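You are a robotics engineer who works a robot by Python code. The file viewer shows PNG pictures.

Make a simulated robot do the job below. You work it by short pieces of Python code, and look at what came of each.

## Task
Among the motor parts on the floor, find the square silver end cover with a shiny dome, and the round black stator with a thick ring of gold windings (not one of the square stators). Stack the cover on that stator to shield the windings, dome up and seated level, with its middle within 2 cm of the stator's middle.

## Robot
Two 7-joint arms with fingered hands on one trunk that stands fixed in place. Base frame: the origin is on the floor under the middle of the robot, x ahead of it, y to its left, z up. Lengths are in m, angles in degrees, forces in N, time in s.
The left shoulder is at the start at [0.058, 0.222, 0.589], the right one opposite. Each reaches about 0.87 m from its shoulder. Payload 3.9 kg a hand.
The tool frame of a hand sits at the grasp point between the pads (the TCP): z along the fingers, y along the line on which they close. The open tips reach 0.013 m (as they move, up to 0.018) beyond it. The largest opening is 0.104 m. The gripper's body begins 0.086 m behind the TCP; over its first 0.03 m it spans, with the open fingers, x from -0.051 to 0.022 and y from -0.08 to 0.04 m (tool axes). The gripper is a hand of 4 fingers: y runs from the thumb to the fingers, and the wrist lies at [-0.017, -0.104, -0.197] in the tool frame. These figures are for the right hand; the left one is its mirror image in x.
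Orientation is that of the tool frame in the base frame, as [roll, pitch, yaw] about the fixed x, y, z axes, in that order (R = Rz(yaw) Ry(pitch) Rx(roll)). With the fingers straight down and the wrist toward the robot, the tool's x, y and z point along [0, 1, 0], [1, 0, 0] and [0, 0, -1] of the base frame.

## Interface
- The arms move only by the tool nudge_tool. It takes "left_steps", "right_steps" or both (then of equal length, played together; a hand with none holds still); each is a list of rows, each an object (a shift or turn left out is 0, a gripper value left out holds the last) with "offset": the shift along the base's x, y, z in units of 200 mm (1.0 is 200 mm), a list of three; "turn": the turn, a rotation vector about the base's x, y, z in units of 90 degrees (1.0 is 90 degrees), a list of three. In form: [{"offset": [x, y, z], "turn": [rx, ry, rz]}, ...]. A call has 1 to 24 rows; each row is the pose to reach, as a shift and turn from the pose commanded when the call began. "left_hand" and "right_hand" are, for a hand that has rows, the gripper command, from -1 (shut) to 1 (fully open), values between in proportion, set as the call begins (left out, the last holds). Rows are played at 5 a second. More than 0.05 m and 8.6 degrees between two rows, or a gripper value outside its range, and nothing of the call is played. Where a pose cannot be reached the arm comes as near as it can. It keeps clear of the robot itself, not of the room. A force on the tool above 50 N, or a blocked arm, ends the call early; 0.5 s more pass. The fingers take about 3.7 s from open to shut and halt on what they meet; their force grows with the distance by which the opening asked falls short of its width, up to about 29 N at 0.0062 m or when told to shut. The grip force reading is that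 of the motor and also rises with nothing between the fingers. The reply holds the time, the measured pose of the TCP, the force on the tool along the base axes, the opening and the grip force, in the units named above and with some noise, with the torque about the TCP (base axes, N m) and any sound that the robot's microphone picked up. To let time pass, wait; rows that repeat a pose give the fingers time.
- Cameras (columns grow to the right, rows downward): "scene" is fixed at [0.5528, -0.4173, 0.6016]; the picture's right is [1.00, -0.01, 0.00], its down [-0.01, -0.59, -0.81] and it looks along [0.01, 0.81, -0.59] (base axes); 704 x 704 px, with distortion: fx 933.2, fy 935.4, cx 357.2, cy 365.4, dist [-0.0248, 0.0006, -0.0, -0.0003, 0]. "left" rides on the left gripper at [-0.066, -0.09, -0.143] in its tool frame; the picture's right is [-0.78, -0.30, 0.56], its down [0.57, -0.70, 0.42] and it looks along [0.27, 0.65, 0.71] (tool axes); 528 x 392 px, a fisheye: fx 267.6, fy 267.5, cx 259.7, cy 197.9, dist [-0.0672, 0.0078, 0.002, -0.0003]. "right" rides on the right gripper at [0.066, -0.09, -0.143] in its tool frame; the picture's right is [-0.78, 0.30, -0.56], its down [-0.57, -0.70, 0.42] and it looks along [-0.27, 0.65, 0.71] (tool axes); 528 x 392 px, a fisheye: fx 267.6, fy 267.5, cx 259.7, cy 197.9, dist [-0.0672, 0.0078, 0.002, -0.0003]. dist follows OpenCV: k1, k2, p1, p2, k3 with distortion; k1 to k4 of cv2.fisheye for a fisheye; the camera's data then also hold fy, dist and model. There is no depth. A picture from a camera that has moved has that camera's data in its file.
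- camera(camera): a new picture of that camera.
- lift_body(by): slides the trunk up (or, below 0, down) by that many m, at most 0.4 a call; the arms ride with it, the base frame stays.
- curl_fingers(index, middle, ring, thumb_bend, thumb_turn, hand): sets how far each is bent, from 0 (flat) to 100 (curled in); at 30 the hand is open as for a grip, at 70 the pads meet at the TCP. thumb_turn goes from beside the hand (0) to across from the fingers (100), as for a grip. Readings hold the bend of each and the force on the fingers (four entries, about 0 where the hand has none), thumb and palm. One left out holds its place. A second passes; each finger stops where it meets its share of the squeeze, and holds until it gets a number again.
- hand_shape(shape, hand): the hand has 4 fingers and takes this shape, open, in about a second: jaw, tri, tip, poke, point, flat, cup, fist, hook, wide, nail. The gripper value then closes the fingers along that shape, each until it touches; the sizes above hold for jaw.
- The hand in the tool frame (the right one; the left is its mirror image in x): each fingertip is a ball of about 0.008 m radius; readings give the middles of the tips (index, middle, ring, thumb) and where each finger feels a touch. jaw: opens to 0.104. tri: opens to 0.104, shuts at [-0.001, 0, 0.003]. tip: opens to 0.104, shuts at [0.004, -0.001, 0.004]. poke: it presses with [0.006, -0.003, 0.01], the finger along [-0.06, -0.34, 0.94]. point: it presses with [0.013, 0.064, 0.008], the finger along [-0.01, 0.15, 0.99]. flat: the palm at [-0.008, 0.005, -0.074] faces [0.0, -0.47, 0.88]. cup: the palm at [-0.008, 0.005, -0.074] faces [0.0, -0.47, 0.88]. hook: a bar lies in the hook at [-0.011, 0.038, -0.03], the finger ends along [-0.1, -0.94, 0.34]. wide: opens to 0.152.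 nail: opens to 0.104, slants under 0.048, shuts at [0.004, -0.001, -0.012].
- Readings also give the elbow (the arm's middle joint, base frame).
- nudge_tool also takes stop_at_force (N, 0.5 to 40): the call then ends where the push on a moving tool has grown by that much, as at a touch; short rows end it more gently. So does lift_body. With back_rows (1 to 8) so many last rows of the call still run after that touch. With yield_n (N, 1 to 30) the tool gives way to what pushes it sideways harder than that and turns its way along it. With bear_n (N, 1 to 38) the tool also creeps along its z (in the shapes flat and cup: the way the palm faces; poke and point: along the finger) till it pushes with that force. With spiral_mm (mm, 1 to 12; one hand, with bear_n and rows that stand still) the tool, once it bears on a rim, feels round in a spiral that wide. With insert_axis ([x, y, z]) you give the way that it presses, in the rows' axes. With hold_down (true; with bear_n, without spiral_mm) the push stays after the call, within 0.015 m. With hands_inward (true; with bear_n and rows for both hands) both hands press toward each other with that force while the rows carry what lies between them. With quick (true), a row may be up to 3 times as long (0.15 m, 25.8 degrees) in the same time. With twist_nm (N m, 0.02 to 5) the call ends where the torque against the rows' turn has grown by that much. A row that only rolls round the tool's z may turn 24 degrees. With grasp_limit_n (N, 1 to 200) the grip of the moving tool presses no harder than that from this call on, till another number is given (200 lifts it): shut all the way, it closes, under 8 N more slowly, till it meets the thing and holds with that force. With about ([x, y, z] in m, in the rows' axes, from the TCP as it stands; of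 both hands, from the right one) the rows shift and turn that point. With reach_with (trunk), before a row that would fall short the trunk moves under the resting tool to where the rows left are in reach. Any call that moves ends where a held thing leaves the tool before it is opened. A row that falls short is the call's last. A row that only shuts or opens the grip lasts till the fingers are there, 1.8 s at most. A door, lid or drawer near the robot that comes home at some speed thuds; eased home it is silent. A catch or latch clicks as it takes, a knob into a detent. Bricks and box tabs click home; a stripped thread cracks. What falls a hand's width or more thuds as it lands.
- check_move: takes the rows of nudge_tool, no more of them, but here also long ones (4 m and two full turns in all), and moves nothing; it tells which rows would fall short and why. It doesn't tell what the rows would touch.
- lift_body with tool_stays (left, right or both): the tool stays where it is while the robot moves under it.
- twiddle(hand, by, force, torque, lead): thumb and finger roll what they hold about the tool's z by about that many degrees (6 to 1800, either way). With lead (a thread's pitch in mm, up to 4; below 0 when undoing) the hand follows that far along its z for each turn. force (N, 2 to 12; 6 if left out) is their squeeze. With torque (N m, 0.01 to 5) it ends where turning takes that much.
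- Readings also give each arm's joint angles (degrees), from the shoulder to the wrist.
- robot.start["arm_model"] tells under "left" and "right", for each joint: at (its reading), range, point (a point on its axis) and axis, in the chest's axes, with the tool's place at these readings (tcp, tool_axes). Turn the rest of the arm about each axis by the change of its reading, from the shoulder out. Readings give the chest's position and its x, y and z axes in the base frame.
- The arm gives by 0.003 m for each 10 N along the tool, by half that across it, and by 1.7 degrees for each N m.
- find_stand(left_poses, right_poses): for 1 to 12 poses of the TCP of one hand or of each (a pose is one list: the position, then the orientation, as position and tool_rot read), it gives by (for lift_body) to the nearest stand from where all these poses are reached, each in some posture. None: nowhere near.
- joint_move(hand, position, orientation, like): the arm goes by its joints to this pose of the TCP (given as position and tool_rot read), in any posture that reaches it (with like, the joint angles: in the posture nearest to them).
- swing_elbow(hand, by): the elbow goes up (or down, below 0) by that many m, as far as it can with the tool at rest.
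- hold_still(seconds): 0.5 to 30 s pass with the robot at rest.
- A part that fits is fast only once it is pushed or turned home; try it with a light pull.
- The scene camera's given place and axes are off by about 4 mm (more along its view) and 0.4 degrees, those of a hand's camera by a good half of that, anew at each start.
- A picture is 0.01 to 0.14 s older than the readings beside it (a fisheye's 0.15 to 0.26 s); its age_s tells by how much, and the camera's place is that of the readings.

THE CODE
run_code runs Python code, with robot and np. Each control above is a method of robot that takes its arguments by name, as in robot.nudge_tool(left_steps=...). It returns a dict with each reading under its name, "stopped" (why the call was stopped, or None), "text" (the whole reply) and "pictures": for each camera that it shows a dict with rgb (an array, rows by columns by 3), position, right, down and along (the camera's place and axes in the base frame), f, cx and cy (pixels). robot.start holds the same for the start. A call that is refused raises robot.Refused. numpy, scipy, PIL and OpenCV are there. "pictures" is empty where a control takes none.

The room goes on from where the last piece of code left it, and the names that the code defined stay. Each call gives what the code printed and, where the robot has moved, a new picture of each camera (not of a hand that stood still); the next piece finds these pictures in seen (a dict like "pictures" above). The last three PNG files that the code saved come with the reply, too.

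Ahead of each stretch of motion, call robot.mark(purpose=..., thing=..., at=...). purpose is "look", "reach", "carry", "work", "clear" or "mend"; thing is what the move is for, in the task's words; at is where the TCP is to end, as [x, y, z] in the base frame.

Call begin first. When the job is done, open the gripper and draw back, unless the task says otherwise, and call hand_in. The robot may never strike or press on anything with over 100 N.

Request:
begin()

```text
The code runs in /workdir/runs/start0.
time: 0.0
left_position: [0.3628, 0.2878, 0.2027]
left_tool_rot: [180.0, -0.1, 90.1]
left_contact_force: [-0.1, -0.6, -0.2]
left_torque: [0.01, 0.02, 0.03]
left_opening: 0.1041
left_finger_force: 0.0
left_shape: jaw
left_bend: [30.0, 30.0, 30.0, 30.0, 98.0]
left_finger forces: [0.1, 0.0, 0.0, 0.0, 0.1, 0.0]
left_fingertips: [[-0.0115, 0.0591, 0.0036], [0.0111, 0.06, 0.0049], [0.036, 0.0604, 0.0002], [-0.0003, -0.0602, 0.0014]]
left_joint angles: [-36.3, 45.0, -12.9, 140.1, 7.7, -57.2, 36.4]
left_elbow: [-0.0711, 0.4124, 0.4131]
right_position: [0.5231, -0.0793, 0.1872]
right_tool_rot: [-180.0, 0.0, 90.1]
right_contact_force: [-0.5, -0.6, 0.5]
right_torque: [0.02, 0.0, 0.02]
right_opening: 0.1038
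right_finger_force: 0.1
right_shape: jaw
right_bend: [30.0, 30.0, 30.0, 30.0, 98.0]
right_finger forces: [0.0, 0.0, 0.0, 0.1, 0.0, 0.0]
right_fingertips: [[0.0125, 0.0591, 0.0032], [-0.0114, 0.0601, 0.0038], [-0.0346, 0.0585, 0.0001], [0.0001, -0.0601, 0.001]]
right_joint angles: [5.9, 11.2, -35.4, 106.9, -10.7, -75.9, 39.9]
right_elbow: [0.1255, -0.2595, 0.3036]
trunk travel left (down, up): [-0.038, 0.902]
chest position: [-0.0005, -0.0001, 0.586]
chest axes: [[1.0, 0.0004, -0.0001], [-0.0004, 1.0, -0.0001], [0.0001, 0.0001, 1.0]]
at 0 s; pictures: scene, right, left
```

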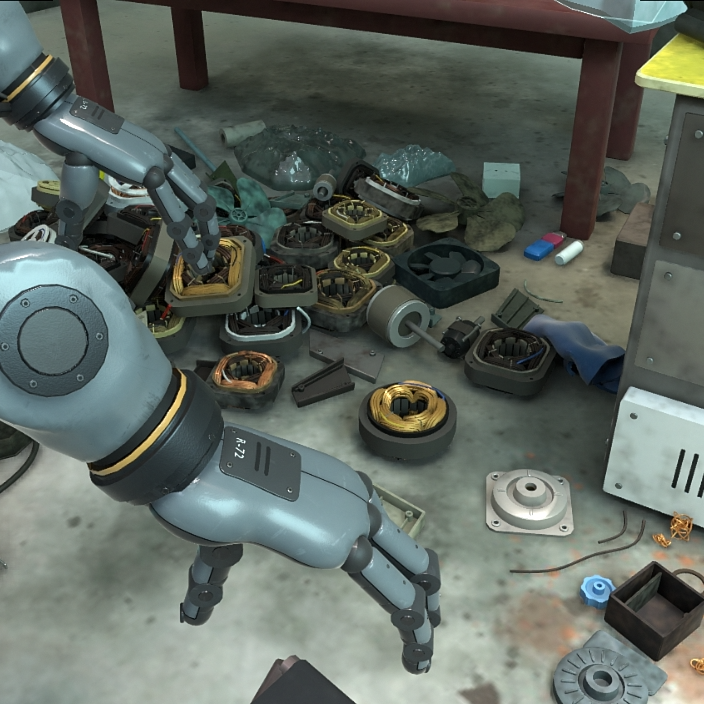

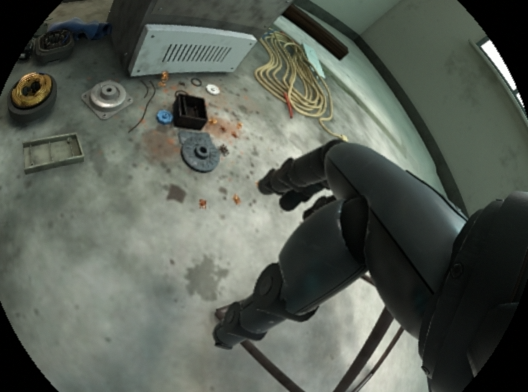

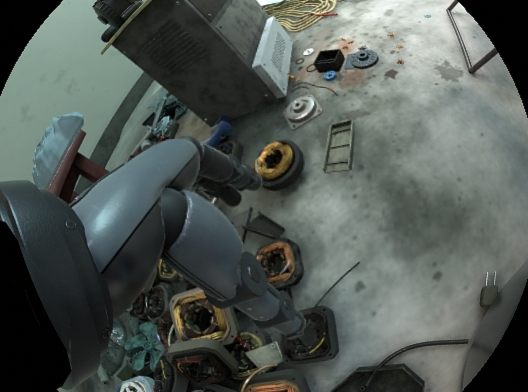

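```python
from PIL import Image
import cv2
st=robot.start
print(st.keys())
P=st['pictures']
for k,v in P.items():
    print(k,{a:b for a,b in v.items() if a!='rgb'})
im=Image.fromarray(P['scene']['rgb'])
im.crop((340,350,620,570)).resize((1400,1100),Image.LANCZOS).save('a.png')
Image.fromarray(P['right']['rgb']).crop((0,50,160,180)).resize((1280,1040),Image.LANCZOS).save('b.png')
Image.fromarray(P['left']['rgb']).crop((230,80,370,210)).resize((1120,1040),Image.LANCZOS).save('c.png')
print(st['arm_model'])
```

```text
dict_keys(['stopped', 'text', 'time', 'left_position', 'left_tool_rot', 'left_contact_force', 'left_torque', 'left_opening', 'left_finger_force', 'left_shape', 'left_bend', 'left_finger forces', 'left_fingertips', 'left_joint angles', 'left_elbow', 'right_position', 'right_tool_rot', 'right_contact_force', 'right_torque', 'right_opening', 'right_finger_force', 'right_shape', 'right_bend', 'right_finger forces', 'right_fingertips', 'right_joint angles', 'right_elbow', 'trunk travel left (down, up)', 'chest position', 'chest axes', 'pictures', 'arm_model'])
scene {'position': array([ 0.5528, -0.4173,  0.6016]), 'right': array([ 1.    , -0.0084,  0.    ]), 'down': array([-0.005 , -0.59  , -0.8074]), 'along': array([ 0.0068,  0.8073, -0.5901]), 'f': 933.2, 'cx': 357.2, 'cy': 365.4, 'fy': 935.4, 'dist': array([-0.0248,  0.0006, -0.    , -0.0003,  0.    ]), 'model': 'radial', 'age_s': 0.026}
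right {'position': array([ 0.4343, -0.0138,  0.3323]), 'right': array([ 0.2966, -0.7757,  0.5571]), 'down': array([-0.7007, -0.573 , -0.4249]), 'along': array([ 0.6489, -0.2644, -0.7135]), 'f': 267.6, 'cx': 259.7, 'cy': 197.9, 'fy': 267.5, 'dist': array([-0.0672,  0.0078,  0.002 , -0.0003]), 'model': 'fisheye', 'age_s': 0.185}
left {'position': array([0.2722, 0.2213, 0.3473]), 'right': array([-0.2968, -0.7754, -0.5573]), 'down': array([-0.7009,  0.5733, -0.4243]), 'along': array([ 0.6485,  0.2646, -0.7137]), 'f': 267.6, 'cx': 259.7, 'cy': 197.9, 'fy': 267.5, 'dist': array([-0.0672,  0.0078,  0.002 , -0.0003]), 'model': 'fisheye', 'age_s': 0.194}
{'left': {'at': [-36.26, 44.96, -12.89, 140.06, 7.67, -57.21, 36.42], 'range': [[-66.0, 170.0], [-23.0, 147.0], [-147.0, 147.0], [2.0, 144.0], [-164.0, 164.0], [-115.0, 115.0], [-172.0, 172.0]], 'point': [[0.07, 0.1535, 0.0001], [0.0578, 0.2218, 0.0039], [0.0124, 0.2787, -0.0433], [-0.0719, 0.4117, -0.1739], [0.0291, 0.37, -0.2029], [0.2591, 0.304, -0.1867], [0.2922, 0.304, -0.2307]], 'axis': [[0.0, -0.9553, -0.2956], [0.8064, 0.1748, -0.5649], [0.5233, -0.656, 0.544], [-0.4485, -0.7548, -0.4787], [-0.8664, 0.4987, 0.0254], [-0.4738, -0.8049, -0.3573], [-0.6018, -0.0003, 0.7986]], 'slides': [False, False, False, False, False, False, False], 'tcp': [0.3635, 0.2872, -0.3833], 'tool_axes': [[-0.0004, 1.0, 0.0001], [1.0, 0.0004, 0.0], [0.0, 0.0001, -1.0]]}, 'right': {'at': [5.86, 11.21, -35.39, 106.93, -10.65, -75.86, 39.93], 'range': [[-66.0, 170.0], [-23.0, 147.0], [-147.0, 147.0], [2.0, 144.0], [-164.0, 164.0], [-115.0, 115.0], [-172.0, 172.0]], 'point': [[0.07, -0.1536, 0.0001], [0.0721, -0.2231, 0.0002], [0.0809, -0.2398, -0.0845], [0.1254, -0.2612, -0.283], [0.2161, -0.1936, -0.2836], [0.4192, -0.0963, -0.2014], [0.4523, -0.0963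, -0.2453]], 'axis': [[0.0, -0.9554, 0.2954], [-0.9948, -0.0302, -0.0977], [0.1017, -0.1928, -0.976], [0.5848, -0.7821, 0.2154], [0.7403, 0.6231, 0.2524], [0.5134, -0.7664, 0.3861], [0.6017, 0.0007, -0.7987]], 'slides': [False, False, False, False, False, False, False], 'tcp': [0.5236, -0.0794, -0.3979], 'tool_axes': [[-0.001, 1.0, 0.0001], [1.0, 0.001, -0.0002], [-0.0002, 0.0001, -1.0]]}}
at 0 s; pictures: a.png, b.png, c.png
```

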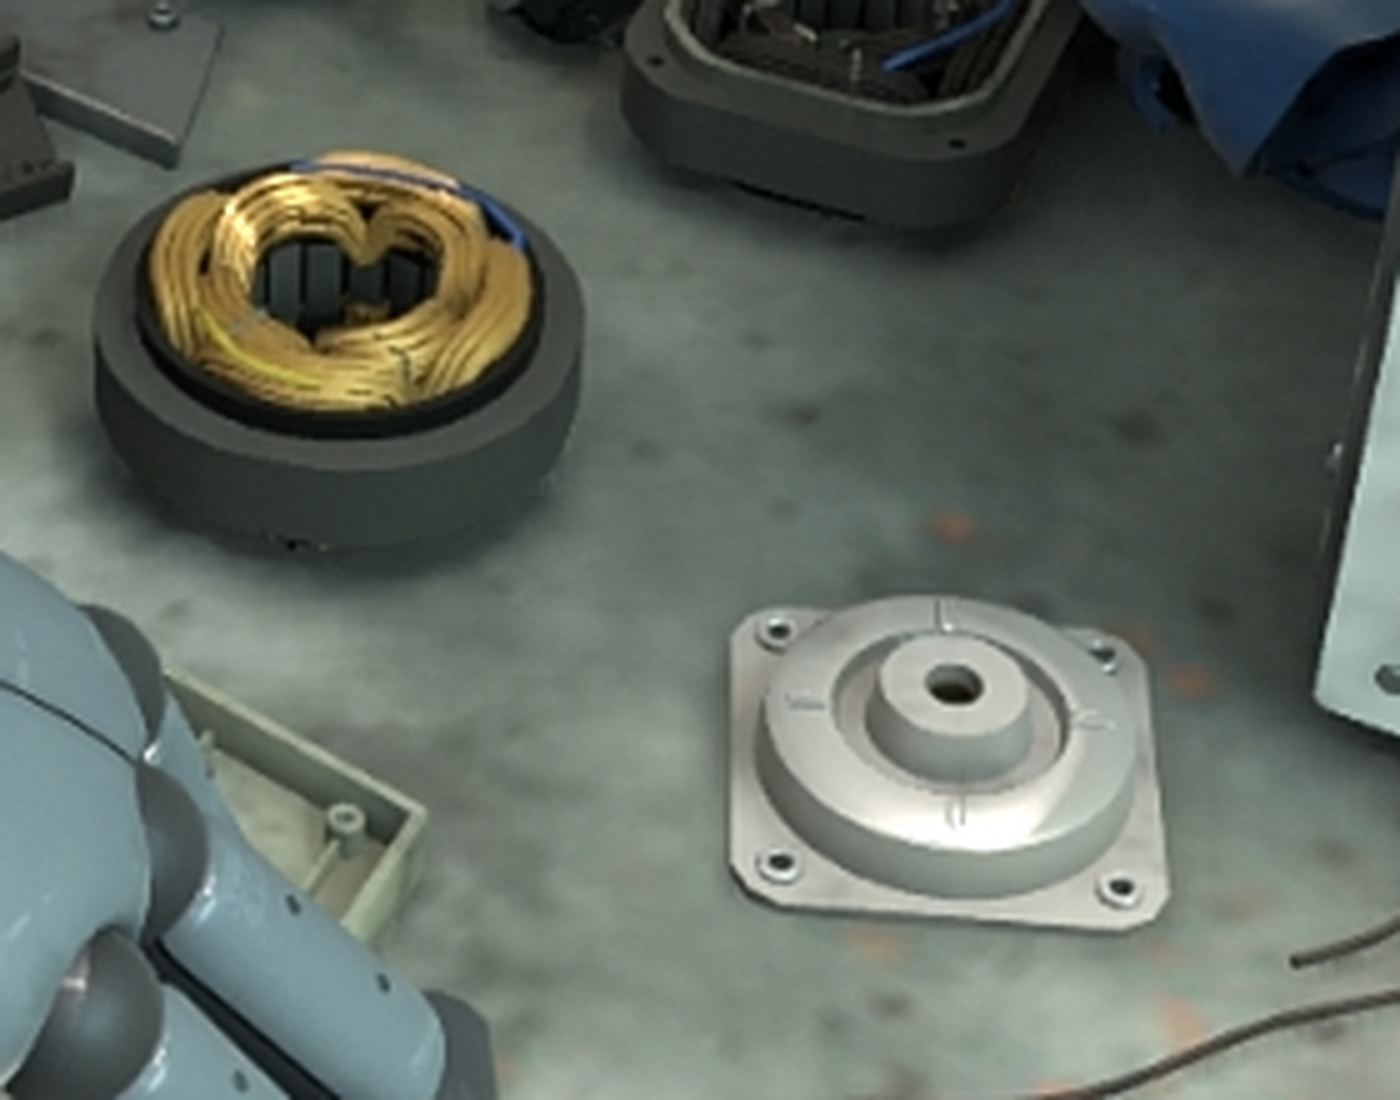

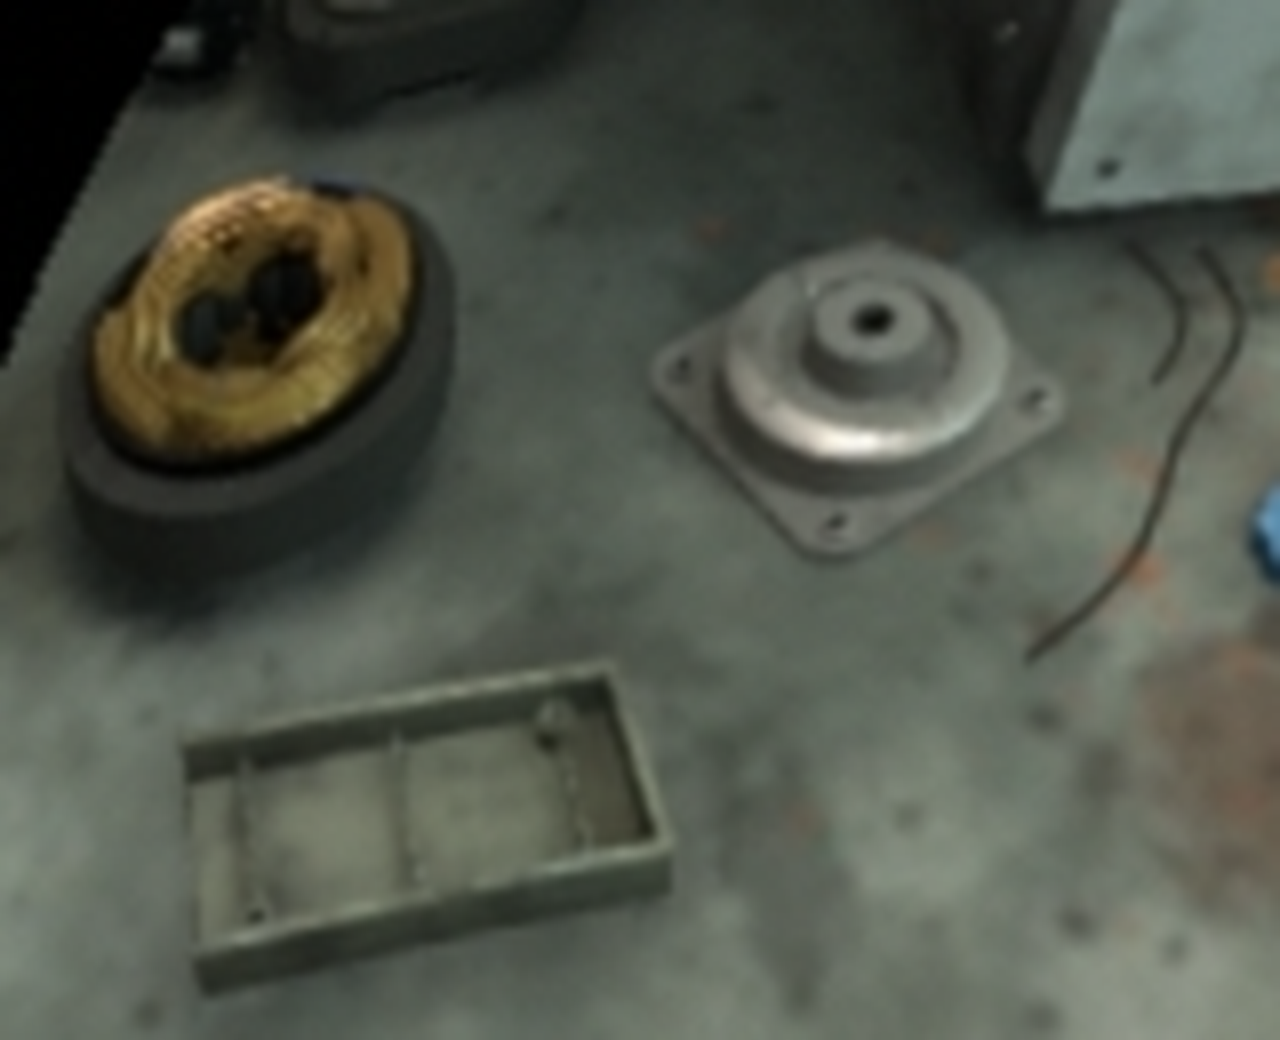

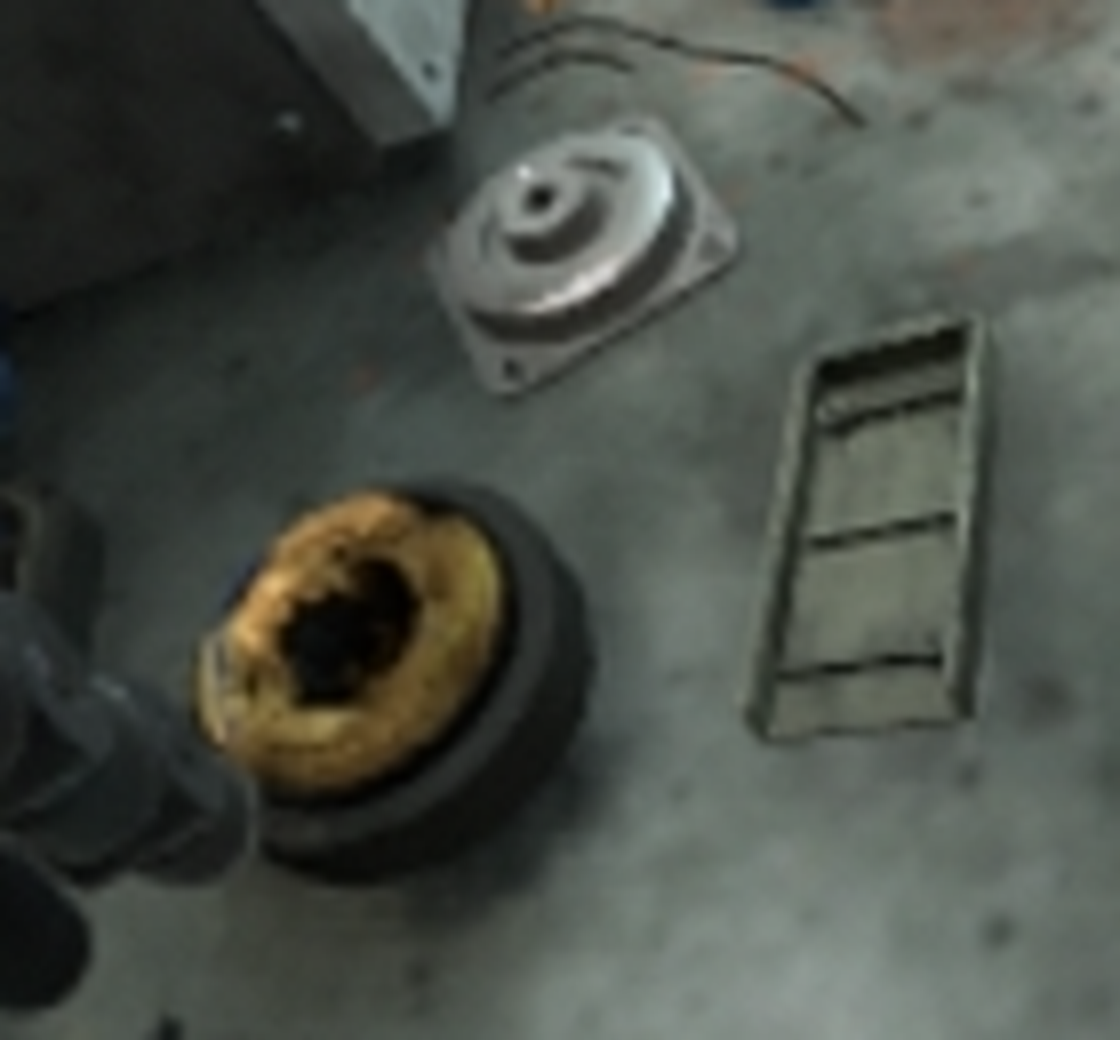

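```python
from scipy.optimize import least_squares
from scipy.spatial.transform import Rotation as Rot
def K(c): return np.array([[c['f'],0,c['cx']],[0,c['fy'],c['cy']],[0,0,1.]])
def Rc(c): return np.array([c['right'],c['down'],c['along']])
def ray(c,u,v):
    p=np.array([[[u,v]]],float)
    if c['model']=='fisheye': q=cv2.fisheye.undistortPoints(p,K(c),np.array(c['dist'],float))
    else: q=cv2.undistortPoints(p,K(c),np.array(c['dist'],float))
    d=Rc(c).T@np.array([q[0,0,0],q[0,0,1],1]); return d/np.linalg.norm(d)
def proj(c,X):
    X=np.atleast_2d(X).astype(float)
    Y=(X-c['position'])@Rc(c).T
    if c['model']=='fisheye':
        r=np.hypot(Y[:,0],Y[:,1]); th=np.arctan2(r,Y[:,2]); k=c['dist']
        td=th*(1+k[0]*th**2+k[1]*th**4+k[2]*th**6+k[3]*th**8)
        return np.c_[c['f']*td*Y[:,0]/r+c['cx'],c['fy']*td*Y[:,1]/r+c['cy']]
    q,_=cv2.projectPoints(Y,np.zeros(3),np.zeros(3),K(c),np.array(c['dist'],float)); return q[:,0]
def onz(c,u,v,z):
    d=ray(c,u,v); return c['position']+d*(z-c['position'][2])/d[2]
def tri(obs):
    A=np.zeros((3,3));b=np.zeros(3)
    for c,u,v in obs:
        d=ray(c,u,v);M=np.eye(3)-np.outer(d,d);A+=M;b+=M@c['position']
    X=np.linalg.solve(A,b)
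    return X,[np.round(proj(c,X)[0]-[u,v],1) for c,u,v in obs]
S,R,L=P['scene'],P['right'],P['left']
sa=lambda x,y:(S,340+x/5-.5,350+y/5-.5)
rb=lambda x,y:(R,x/8-.5,50+y/8-.5)
lc=lambda x,y:(L,230+x/8-.5,80+y/8-.5)
np.set_printoptions(precision=4,suppress=True)
print('hub',tri([sa(953,683),rb(872,318),lc(540,197)]))
print('hole FL(near-left)',tri([sa(779,862),rb(836,523),lc(712,245)]))
print('hole near-right',tri([sa(1121,887),rb(1037,398),lc(633,129)]))
print('hole far-left',tri([sa(777,630),rb(682,368),lc(511,370)]))
for p in [(779,862),(1121,887),(777,630),(1102,654)]:
    print(onz(*sa(*p),0.005))
print('stator bore',tri([sa(345,283),rb(250,305),lc(345,630)]))
print('cabinet corner',tri([sa(1316,703),rb(1045,212),lc(452,128)]))
print('wire end',tri([sa(1295,962),rb(1157,383),lc(634,69)]))
```

```text
hub (array([0.7119, 0.1889, 0.0228]), [array([-0.4,  1.5]), array([-0. , -0.8]), array([0.1, 0. ])])
hole FL(near-left) (array([0.6789, 0.1628, 0.0043]), [array([-0.6,  1.9]), array([-0.2, -1. ]), array([ 0. , -0.1])])
hole near-right (array([0.7377, 0.1554, 0.0047]), [array([-0.9,  2.3]), array([-0.1, -0.8]), array([-0.2, -0.2])])
hole far-left (array([0.6862, 0.2226, 0.004 ]), [array([-0.5,  1.9]), array([-0.1, -1.1]), array([ 0.2, -0. ])])
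[0.6796 0.1644 0.005 ]
[0.7389 0.1577 0.005 ]
[0.6868 0.224  0.005 ]
[0.7464 0.2169 0.005 ]
stator bore (array([0.6071, 0.2855, 0.039 ]), [array([-1.1,  0.2]), array([ 0.9, -0.9]), array([0.3, 0.5])])
cabinet corner (array([0.7791, 0.1931, 0.0123]), [array([-1. ,  2.3]), array([ 0.1, -0.7]), array([-0.3, -0.1])])
wire end (array([0.7661, 0.141 , 0.0007]), [array([-0.7,  2.3]), array([-0.3, -0.7]), array([-0.2, -0.3])])
at 0 s; pictures: none, as the robot has not moved
```

```python
def fitcirc(obs,x0,fixc=None):
    def f(p):
        cx,cy,z,r=p if fixc is None else (*fixc,*p)
        return [np.hypot(*(onz(c,u,v,z)[:2]-[cx,cy]))-r for c,u,v in obs]
    s=least_squares(f,x0); return s.x,np.abs(s.fun).max()
# scene-only centre from holes
H=np.array([onz(*sa(*p),0.005) for p in [(779,862),(1121,887),(777,630),(1102,654)]]); cc=H.mean(0)[:2]; print(cc)
print('hub top',fitcirc([sa(*p) for p in [(879,683),(1028,690),(953,738),(950,632),(900,722),(1005,724)]],[0.02,0.013],cc))
print('hub base',fitcirc([sa(*p) for p in [(866,722),(950,783),(1030,728),(890,763),(1005,766)]],[0.02,0.013],cc))
print('dome inner',fitcirc([sa(*p) for p in [(831,710),(1071,720),(950,797),(870,775),(1035,775)]],[0.02,0.02],cc))
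print('dome shoulder',fitcirc([sa(*p) for p in [(765,715),(1137,730),(950,852),(820,813),(1080,820)]],[0.02,0.03],cc))
print('dome base',fitcirc([sa(*p) for p in [(757,750),(950,897),(820,858),(1080,862),(1132,790)]],[0.02,0.03],cc))
print('stator top',fitcirc([sa(*p) for p in [(95,330),(585,320),(340,470),(180,432),(500,428),(130,235),(550,235)]]+[rb(*p) for p in [(62,440),(175,516),(330,462),(440,320),(448,250)]]+[lc(*p) for p in [(555,630),(520,735),(420,815),(300,843),(520,520)]],[0.607,0.285,0.03,0.045]))
print('stator bottom',fitcirc([sa(*p) for p in [(100,420),(340,547),(180,508),(500,505),(575,420)]]+[rb(*p) for p in [(75,520),(190,580),(330,530),(440,400)]]+[lc(*p) for p in [(595,660),(555,770),(440,860),(330,882)]],[0.607,0.285,0.01,0.045]))
print('black ring',fitcirc([sa(*p) for p in [(137,290),(545,290),(340,422),(200,385),(480,382)]]+[rb(*p) for p in [(82,380),(200,467),(330,415),(420,280)]]+[lc(*p) for p in [(508,600),(480,700),(400,775),(290,798)]],[0.607,0.285,0.04,0.04]))
im.crop((560,0,704,560)).resize((432,1680),Image.LANCZOS).save('a.png')
Image.fromarray(R['rgb']).crop((80,0,320,130)).resize((1440,780),Image.LANCZOS).save('b.png')
Image.fromarray(L['rgb']).crop((80,0,330,150)).resize((1500,900),Image.LANCZOS).save('c.png')
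```

```text
[0.7129 0.1907]
hub top (array([0.0223, 0.0135]), np.float64(0.0010877368412264138))
hub base (array([0.0123, 0.0145]), np.float64(0.0011561181767939799))
dome inner (array([0.0151, 0.0213]), np.float64(0.0013147447823218285))
dome shoulder (array([0.0135, 0.0332]), np.float64(0.0017180344941605183))
dome base (array([0.0029, 0.0335]), np.float64(0.0012782380235762114))
stator top (array([0.6063, 0.287 , 0.0308, 0.0474]), np.float64(0.003120078074602191))
stator bottom (array([0.6059, 0.285 , 0.0141, 0.0473]), np.float64(0.0026085249585576717))
black ring (array([0.606 , 0.2859, 0.0365, 0.0393]), np.float64(0.0033098424878884314))
at 0 s; pictures: a.png, b.png, c.png
```

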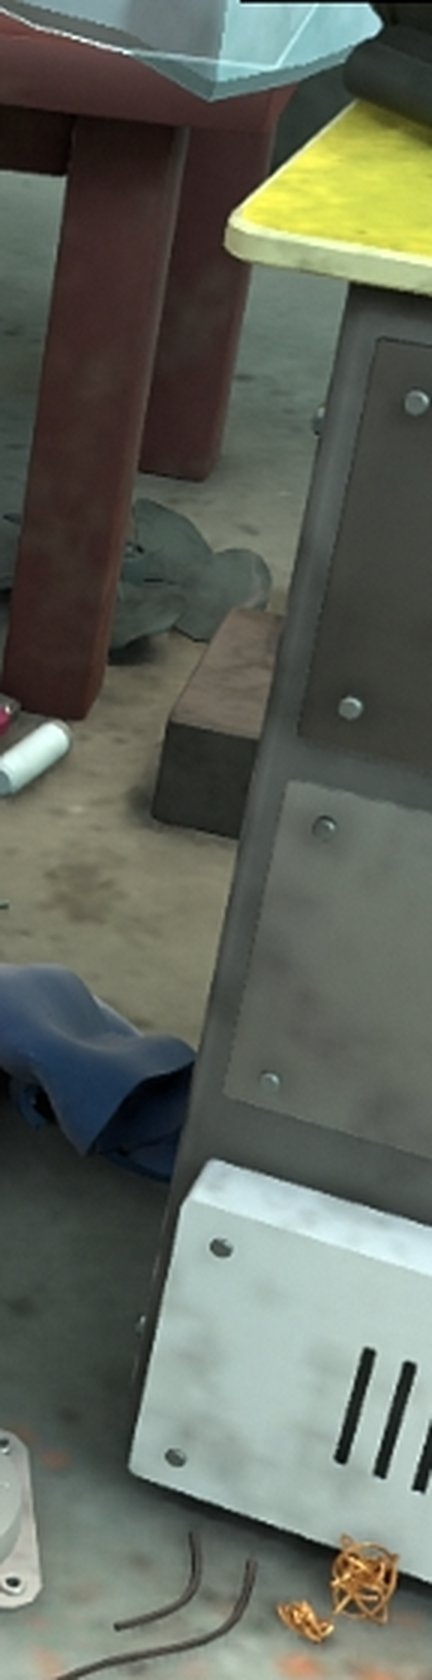

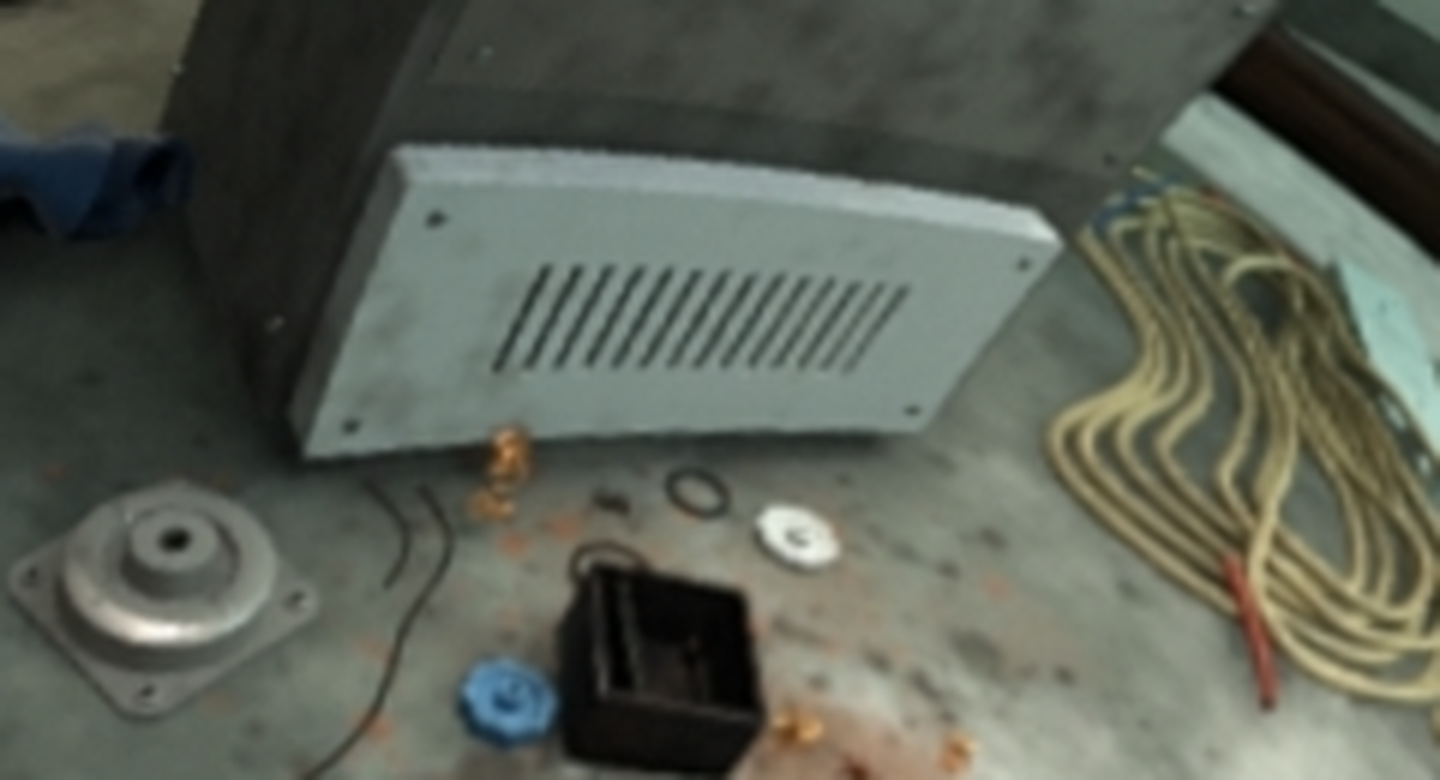

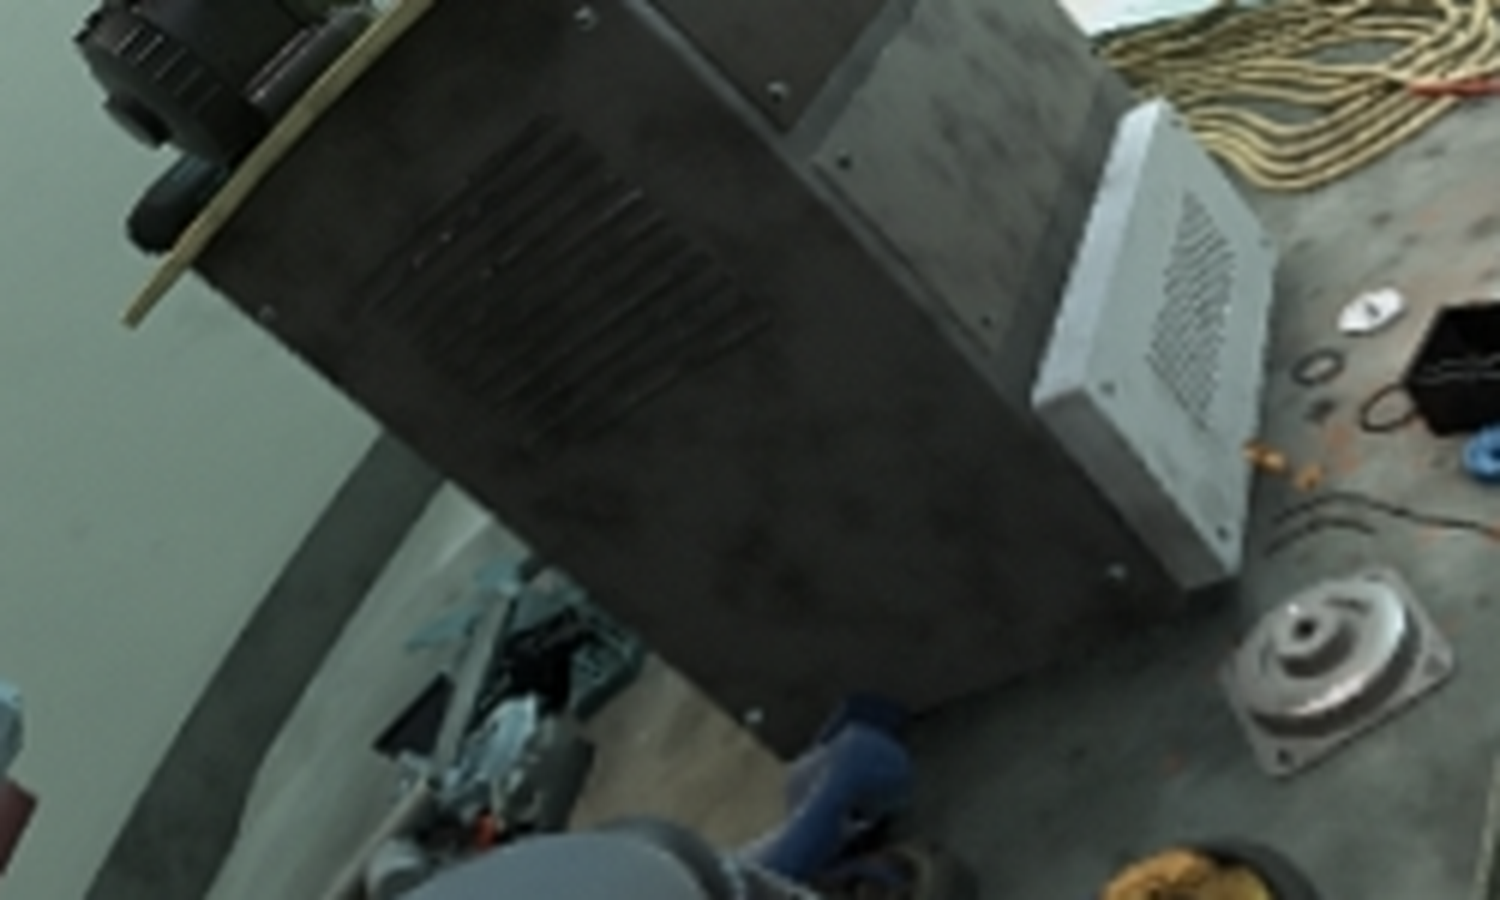

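```python
s2=lambda x,y:(S,560+x/3-.5,y/3-.5)
r2=lambda x,y:(R,80+x/6-.5,y/6-.5)
l2=lambda x,y:(L,80+x/6-.5,y/6-.5)
print('panel top front',tri([s2(185,1203),r2(408,185),l2(1083,388)]))
print('panel top back',tri([s2(208,1160),r2(394,146),l2(1033,403)]))
print('panel far top',tri([r2(1060,245),l2(1160,100)]))
print('side rivet near',tri([s2(140,1322),r2(274,322),l2(1115,571)]))
print('side rivet far',tri([r2(178,70),l2(753,716)]))
print('side rivet top',tri([s2(318,420),l2(585,17)]))
for z in (0.34,0.36,0.38): print('top corner',onz(*s2(228,225),z))
print('far top corner',onz(*l2(125,322),0.36))
def pose(yaw,tilt=0):
    # yaw: turn about base z from the default; tilt: fingers lean forward
    R0=np.array([[0,1,0],[1,0,0],[0,0,-1.]])
    return Rot.from_euler('z',yaw,degrees=True).as_matrix()@Rot.from_euler('y',-tilt,degrees=True).as_matrix()@R0
eul=lambda M:Rot.from_matrix(M).as_euler('xyz',degrees=True).tolist()
for yaw in (-90,-60,-45,0,45,60,90):
  for tilt in (0,15):
    g=[0.712,0.19,0.012]+eul(pose(yaw,tilt)); p=[0.606,0.286,0.06]+eul(pose(yaw,tilt))
    print(yaw,tilt,'L',robot.find_stand(left_poses=[g,p])['text'][:150].replace('\n',' '),'| R',robot.find_stand(right_poses=[g,p])['text'][:150].replace('\n',' '))
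```

```text
panel top front (array([0.7795, 0.1943, 0.115 ]), [array([-0.3,  1.8]), array([-0.2, -0.2]), array([-0.4, -0.3])])
panel top back (array([0.7896, 0.2107, 0.1175]), [array([-0.2,  1.7]), array([-0.2, -0.2]), array([-0.3, -0.2])])
panel far top (array([1.0134, 0.0593, 0.1115]), [array([0. , 0.1]), array([ 0., -0.])])
side rivet near (array([0.7861, 0.2276, 0.0432]), [array([0.2, 1.1]), array([-0.4, -0.1]), array([-0.1, -0.3])])
side rivet far (array([0.8804, 0.3865, 0.0455]), [array([ 0.1, -0.2]), array([0.2, 0.1])])
side rivet top (array([0.7845, 0.2282, 0.3312]), [array([-0.2,  2.5]), array([-0.8, -0.3])])
top corner [0.7914 0.3487 0.34  ]
top corner [0.7731 0.2902 0.36  ]
top corner [0.7549 0.2316 0.38  ]
far top corner [0.5457 0.3128 0.36  ]
-90 0 L by: None | R by: None
-90 15 L by: None | R by: None
-60 0 L by: None | R by: None
-60 15 L by: None | R by: None
-45 0 L by: None | R by: None
-45 15 L by: None | R by: None
0 0 L by: None | R by: None
0 15 L by: None | R by: None
45 0 L by: None | R by: None
45 15 L by: None | R by: None
60 0 L by: None | R by: None
60 15 L by: None | R by: None
90 0 L by: None | R by: None
90 15 L by: None | R by: None
at 0 s; pictures: scene
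```

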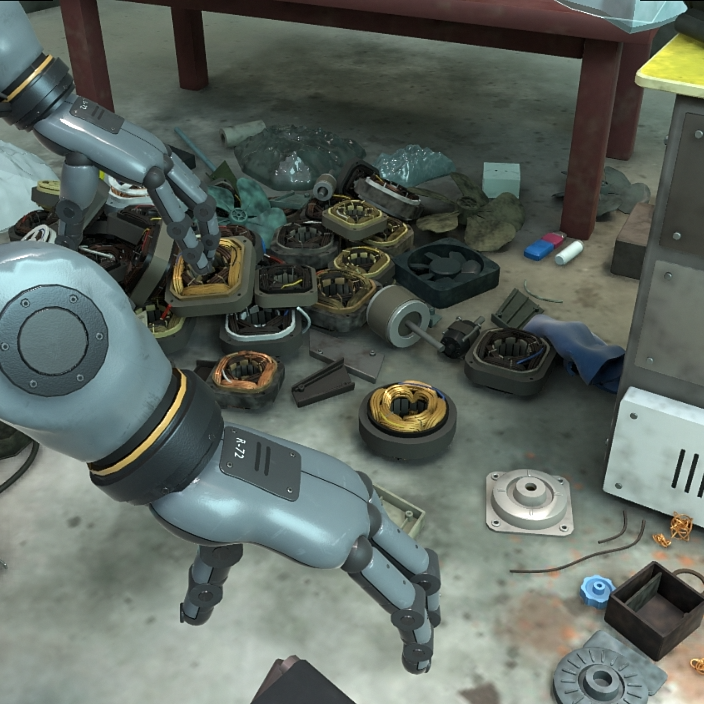

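```python
AM=st['arm_model']
def fk(hand,q,chest=np.array([-0.0005,-0.0001,0.586]),pts=False):
    m=AM[hand]; Rr=np.eye(3); t=np.zeros(3); out=[]
    for i in range(7):
        p=np.array(m['point'][i]); a=np.array(m['axis'][i]); a/=np.linalg.norm(a)
        out.append(Rr@p+t+chest)
        Ri=Rot.from_rotvec(a*np.radians(q[i]-m['at'][i])).as_matrix()
        t=t+Rr@(p-Ri@p); Rr=Rr@Ri
    X=Rr@np.array(m['tcp'])+t+chest; M=Rr@np.array(m['tool_axes']).T
    return (X,M,np.array(out)) if pts else (X,M)
def ik(hand,X,M,dz=0,q0=None):
    m=AM[hand]; lo,hi=np.array(m['range']).T
    ch=np.array([-0.0005,-0.0001,0.586+dz])
    def f(q):
        x,r=fk(hand,q,ch); return np.r_[x-X,0.3*Rot.from_matrix(r@M.T).as_rotvec()]
    s=least_squares(f,m['at'] if q0 is None else q0,bounds=(lo,hi),x_scale=50)
    return s.x,np.linalg.norm(s.fun)
for yaw in (-30,0,30):
  for tilt in (0,10,20,30):
    q,e=ik('left',np.array([0.712,0.19,0.012]),pose(yaw,tilt),-0.038)
    g=[0.712,0.19,0.012]+eul(pose(yaw,tilt))
    print(yaw,tilt,np.round(q,1),round(e,4),robot.find_stand(left_poses=[g])['text'])
print(robot.find_stand(left_poses=[[0.606,0.286,0.06]+eul(pose(0,0))]))
p0=np.array(st['left_position'])
for tilt in (0,10,20):
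    print(robot.check_move(left_steps=[{'offset':((np.array([0.68,0.19,0.1])-p0)/0.2).tolist(),'turn':[0,-tilt/90,0]},{'offset':((np.array([0.712,0.19,0.012])-p0)/0.2).tolist(),'turn':[0,-tilt/90,0]}])['text'])
```

```text
-30 0 [ 48.   19.1 -48.5  32.5  69.1 -30.3 -23.4] 0.0067 by: None
-30 10 [ 42.8  24.2 -50.2  41.3  76.  -20.4 -27.6] 0.0035 by: None
-30 20 [ 44.3  31.5 -78.7  46.3  58.4   6.8  13.8] 0.0093 by: None
-30 30 [ 36.6  16.   -8.7  31.5 106.6 -28.6 -95.8] 0.0 by: None
0 0 [ 42.6  16.6 -50.   36.6  22.7 -31.3  42.1] 0.0006 by: None
0 10 [ 34.4  15.8 -41.8  40.6  -3.4 -23.4  55.9] 0.0 by: None
0 20 [ 27.8   6.1 -14.4  34.9 -51.9  -9.5  73. ] 0.0001 by: None
0 30 [ 31.5 -13.1  32.   36.3 -31.1   6.    4. ] 0.0 by: None
30 0 [ 48.8   4.8 -47.7  18.    4.2 -41.   79.5] 0.0 by: None
30 10 [ 43.9  11.2 -62.4  29.5  -4.3 -44.4  99.1] 0.0 by: None
30 20 [ 38.9   7.2 -50.7  25.8 -33.  -43.8 110.3] 0.0021 by: None
30 30 [ 38.2   5.1 -52.3  19.7 -49.8 -46.1 126.1] 0.0058 by: None
{'stopped': None, 'text': 'by: 0.0', 'by': 0.0, 'pictures': {}}
left hand would fall short: row 2 (row 2: the arm is stretched; short by 0.012 m and 0.0 degrees; no clear posture reaches the last pose from here; with reach_with the robot looks for a place from which the rows are in reach)
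left fingertips at the last pose, as now bent (base frame): [[0.772, 0.177, 0.008], [0.773, 0.2, 0.007], [0.773, 0.224, 0.011], [0.653, 0.189, 0.01]]
left hand would fall short: row 2 (row 2: the arm is stretched; short by 0.006 m and 0.0 degrees; no clear posture reaches the last pose from here; with reach_with the robot looks for a place from which the rows are in reach)
left fingertips at the last pose, as now bent (base frame): [[0.771, 0.177, 0.019], [0.773, 0.2, 0.018], [0.772, 0.224, 0.022], [0.654, 0.189, 0.0]]
left hand would fall short: row 2 (row 2: the arm is stretched; short by 0.008 m and 0.0 degrees; another posture of the arm reaches the last pose; with reach_with the robot looks for a place from which the rows are in reach)
left fingertips at the last pose, as now bent (base frame): [[0.769, 0.177, 0.029], [0.77, 0.2, 0.028], [0.769, 0.224, 0.032], [0.657, 0.189, -0.01]]
at 0 s; pictures: scene
```

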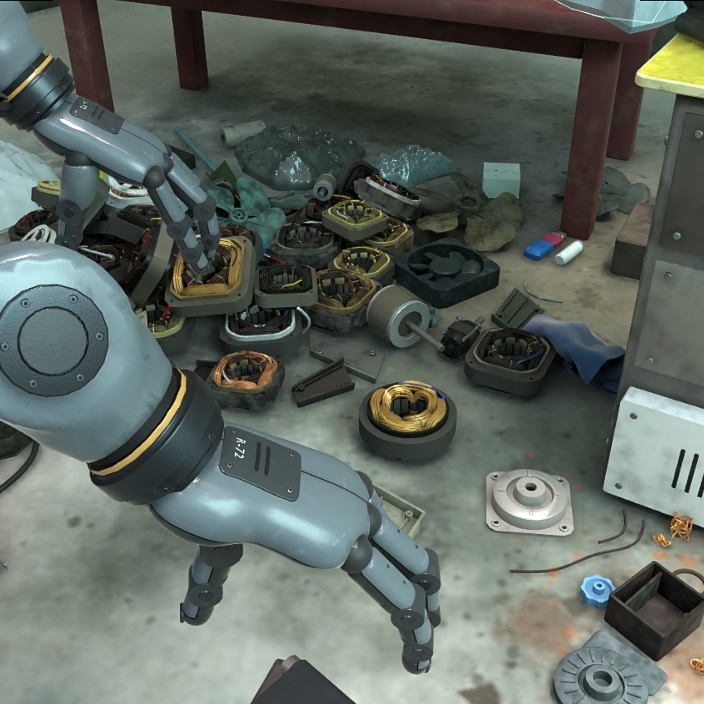

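```python
def ik(hand,X,M,dz=0,q0=None):
    m=AM[hand]; lo,hi=np.array(m['range']).T
    ch=np.array([-0.0005,-0.0001,0.586+dz])
    def f(q):
        x,r=fk(hand,np.degrees(q),ch); return np.r_[x-X,1.0*Rot.from_matrix(r@M.T).as_rotvec()]
    s=least_squares(f,np.radians([40,10,-30,30,0,-30,40] if q0 is None else q0),bounds=(np.radians(lo),np.radians(hi)),max_nfev=300)
    return np.degrees(s.x),np.linalg.norm(s.fun)
for dz in (0,-0.02,-0.038):
  for yaw in (-40,-20,0,20,40):
    q,e=ik('left',np.array([0.712,0.19,0.012]),pose(yaw,0),dz)
    print(dz,yaw,np.round(q,1),round(e,4))
for x in (0.66,0.68,0.69,0.70,0.712):
    print(x,[robot.find_stand(left_poses=[[x,0.19,z]+eul(pose(0,0))])['by'] for z in (0.012,0.025,0.05)])
for yaw in (-40,-20,0,20,40):
  for z in (0.012,0.05):
    print(yaw,z,robot.check_move(left_steps=[{'offset':((np.array([0.68,0.19,z+0.1])-p0)/0.2).tolist(),'turn':[0,0,yaw/90]},{'offset':((np.array([0.712,0.19,z])-p0)/0.2).tolist(),'turn':[0,0,yaw/90]}])['text'].split('\n')[0])
```

```text
0 -40 [ 51.8  16.  -50.1  20.8  91.2 -33.2 -52.3] 0.0351
0 -20 [ 53.8  14.8 -78.9  20.9  90.5 -17.6  -9.9] 0.0149
0 0 [  59.4    9.4 -142.8   20.5   89.    -7.1   69.7] 0.0051
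0 20 [  60.1    6.2 -147.    20.2   84.2  -20.4   95.5] 0.0074
0 40 [  61.9    3.4 -145.7   20.6   88.8  -35.5  107.8] 0.0212
-0.02 -40 [ 53.2  16.5 -50.3  20.8  91.2 -34.4 -51.3] 0.024
-0.02 -20 [ 55.1  15.2 -77.9  20.9  90.6 -19.3 -10.3] 0.0035
-0.02 0 [ 46.5   7.7 -39.7  19.8  20.4 -24.6  32.9] 0.0
-0.02 20 [ 51.8   7.  -79.2  14.7  32.7 -29.7  76.5] 0.0
-0.02 40 [  63.2    3.9 -143.3   20.6   88.9  -36.6  105.6] 0.0099
-0.038 -40 [ 54.4  16.9 -50.6  20.8  91.2 -35.5 -50.5] 0.0144
-0.038 -20 [ 45.6  14.6 -38.5  30.8  48.6 -29.8  -7.6] 0.0
-0.038 0 [ 46.2  21.  -66.   38.4  30.4 -28.8  51.6] 0.0
-0.038 20 [ 43.9   8.2 -40.9  27.4   1.9 -38.8  66.3] 0.0
-0.038 40 [  64.4    4.3 -141.1   20.6   88.8  -37.7  103.6] 0.0
0.66 [None, None, 0.0]
0.68 [None, None, None]
0.69 [None, None, None]
0.7 [None, None, None]
0.712 [None, None, None]
-40 0.012 left hand would fall short: row 2 (row 2: the arm is stretched; short by 0.047 m and 0.0 degrees; no clear posture reaches the last pose from here; with reach_with the robot looks for a place from which the rows are in reach)
-40 0.05 left hand would fall short: row 2 (row 2: the arm is stretched; short by 0.02 m and 0.0 degrees; no clear posture reaches the last pose from here; with reach_with the robot looks for a place from which the rows are in reach)
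-20 0.012 left hand would fall short: row 2 (row 2: the arm is stretched; short by 0.02 m and 0.0 degrees; no clear posture reaches the last pose from here; with reach_with the robot looks for a place from which the rows are in reach)
-20 0.05 every row is in reach
0 0.012 left hand would fall short: row 2 (row 2: the arm is stretched; short by 0.01 m and 0.0 degrees; no clear posture reaches the last pose from here; with reach_with the robot looks for a place from which the rows are in reach)
0 0.05 every row is in reach
20 0.012 left hand would fall short: row 2 (row 2: the arm is stretched; short by 0.018 m and 0.0 degrees; no clear posture reaches the last pose from here; with reach_with the robot looks for a place from which the rows are in reach)
20 0.05 every row is in reach
40 0.012 left hand would fall short: row 2 (row 2: the arm is stretched; short by 0.038 m and 0.0 degrees; no clear posture reaches the last pose from here; with reach_with the robot looks for a place from which the rows are in reach)
40 0.05 left hand would fall short: row 2 (row 2: the arm is stretched; short by 0.009 m and 0.0 degrees; another posture of the arm reaches the last pose; with reach_with the robot looks for a place from which the rows are in reach)
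at 0 s; pictures: scene
```

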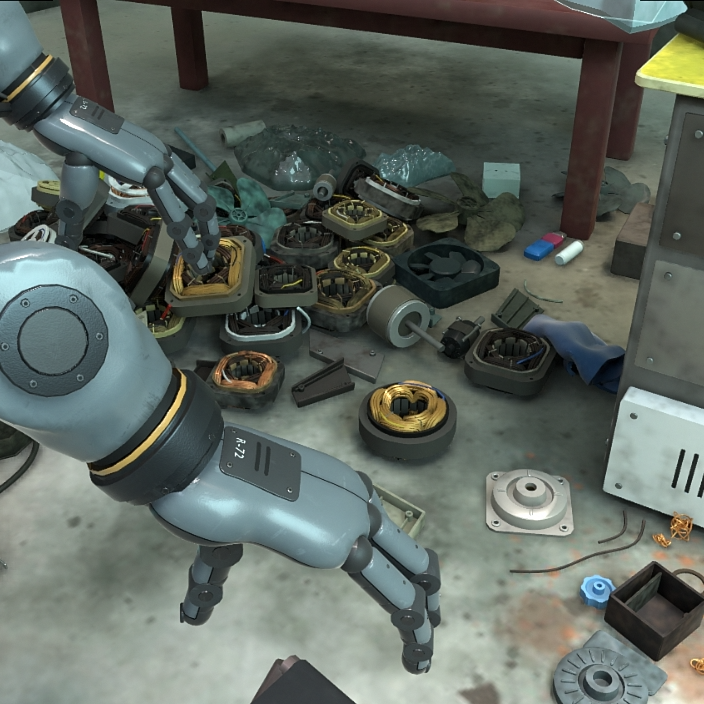

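```python
# reference picture, averaged, for later comparison
ref=np.mean([robot.camera(camera='scene')['pictures']['scene']['rgb'].astype(float) for _ in range(4)],0)
robot.mark(purpose='reach',thing='square silver end cover',at=[0.712,0.189,0.015])
r=robot.lift_body(by=-0.038); print(r['text'])
r=robot.hand_shape(shape='tri',hand='left'); print(r['text'])
```

```text
time: 0.8
left_position: [0.3645, 0.2868, 0.1996]
left_tool_rot: [180.0, -0.1, 90.1]
left_contact_force: [0.0, -0.4, -0.3]
left_torque: [0.01, 0.0, -0.03]
left_opening: 0.1041
left_finger_force: 0.0
left_shape: jaw
left_bend: [30.0, 30.0, 30.0, 30.0, 98.0]
left_finger forces: [0.0, 0.0, 0.0, 0.0, 0.0, 0.0]
left_fingertips: [[-0.0115, 0.0591, 0.0036], [0.0111, 0.06, 0.0049], [0.036, 0.0604, 0.0002], [-0.0003, -0.0602, 0.0014]]
left_joint angles: [-36.3, 45.0, -12.9, 140.0, 7.6, -57.2, 36.5]
left_elbow: [-0.0739, 0.4125, 0.4108]
right_position: [0.5247, -0.0793, 0.1841]
right_tool_rot: [-180.0, 0.0, 90.1]
right_contact_force: [0.2, -0.3, 0.2]
right_torque: [0.03, 0.03, -0.01]
right_opening: 0.1038
right_finger_force: 0.0
right_shape: jaw
right_bend: [30.0, 30.0, 30.0, 30.0, 98.0]
right_finger forces: [0.1, 0.0, 0.0, 0.1, 0.0, 0.0]
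right_fingertips: [[0.0125, 0.0591, 0.0032], [-0.0114, 0.0601, 0.0038], [-0.0346, 0.0585, 0.0001], [0.0001, -0.0601, 0.001]]
right_joint angles: [5.9, 11.2, -35.4, 106.9, -10.7, -75.8, 39.9]
right_elbow: [0.1245, -0.2627, 0.3003]
right hand out of reach, approached as far as the arm can: row 1 (row 1: the arm would meet the robot's body; short by 0.035 m and 0.0 degrees)
trunk travel left (down, up): [-0.035, 0.905]
chest position: [-0.001, 0.0006, 0.5822]
chest axes: [[1.0, -0.0001, 0.0], [0.0001, 1.0, -0.0001], [0.0, 0.0001, 1.0]]
time: 1.7
left_position: [0.3646, 0.2868, 0.1994]
left_tool_rot: [180.0, -0.1, 90.2]
left_contact_force: [0.0, 0.3, -0.5]
left_torque: [0.01, 0.0, 0.0]
left_opening: 0.1042
left_finger_force: 0.1
left_shape: tri
left_bend: [30.0, 30.0, 92.0, 30.0, 98.0]
left_finger forces: [0.1, 0.0, 0.0, 0.0, 0.0, 0.0]
left_fingertips: [[-0.0115, 0.0591, 0.0036], [0.0111, 0.06, 0.0049], [0.0299, -0.0082, -0.0483], [-0.0003, -0.0602, 0.0014]]
left_joint angles: [-36.2, 44.9, -12.9, 140.0, 7.6, -57.2, 36.5]
left_elbow: [-0.0701, 0.4111, 0.4104]
right_position: [0.5247, -0.0791, 0.1839]
right_tool_rot: [-180.0, 0.0, 90.1]
right_contact_force: [-0.4, -0.2, -0.8]
right_torque: [0.01, 0.03, 0.04]
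right_opening: 0.1038
right_finger_force: 0.0
right_shape: jaw
right_bend: [30.0, 30.0, 30.0, 30.0, 98.0]
right_finger forces: [0.0, 0.0, 0.1, 0.1, 0.0, 0.0]
right_fingertips: [[0.0125, 0.0591, 0.0032], [-0.0114, 0.0601, 0.0038], [-0.0346, 0.0585, 0.0001], [0.0001, -0.0601, 0.001]]
right_joint angles: [5.9, 11.2, -35.4, 106.8, -10.7, -75.8, 39.9]
right_elbow: [0.1248, -0.2614, 0.3008]
trunk travel left (down, up): [-0.035, 0.905]
chest position: [-0.001, 0.0006, 0.5823]
chest axes: [[1.0, 0.0, -0.0001], [0.0, 1.0, -0.0001], [0.0001, 0.0001, 1.0]]
at 2 s; pictures: scene, right, left
```

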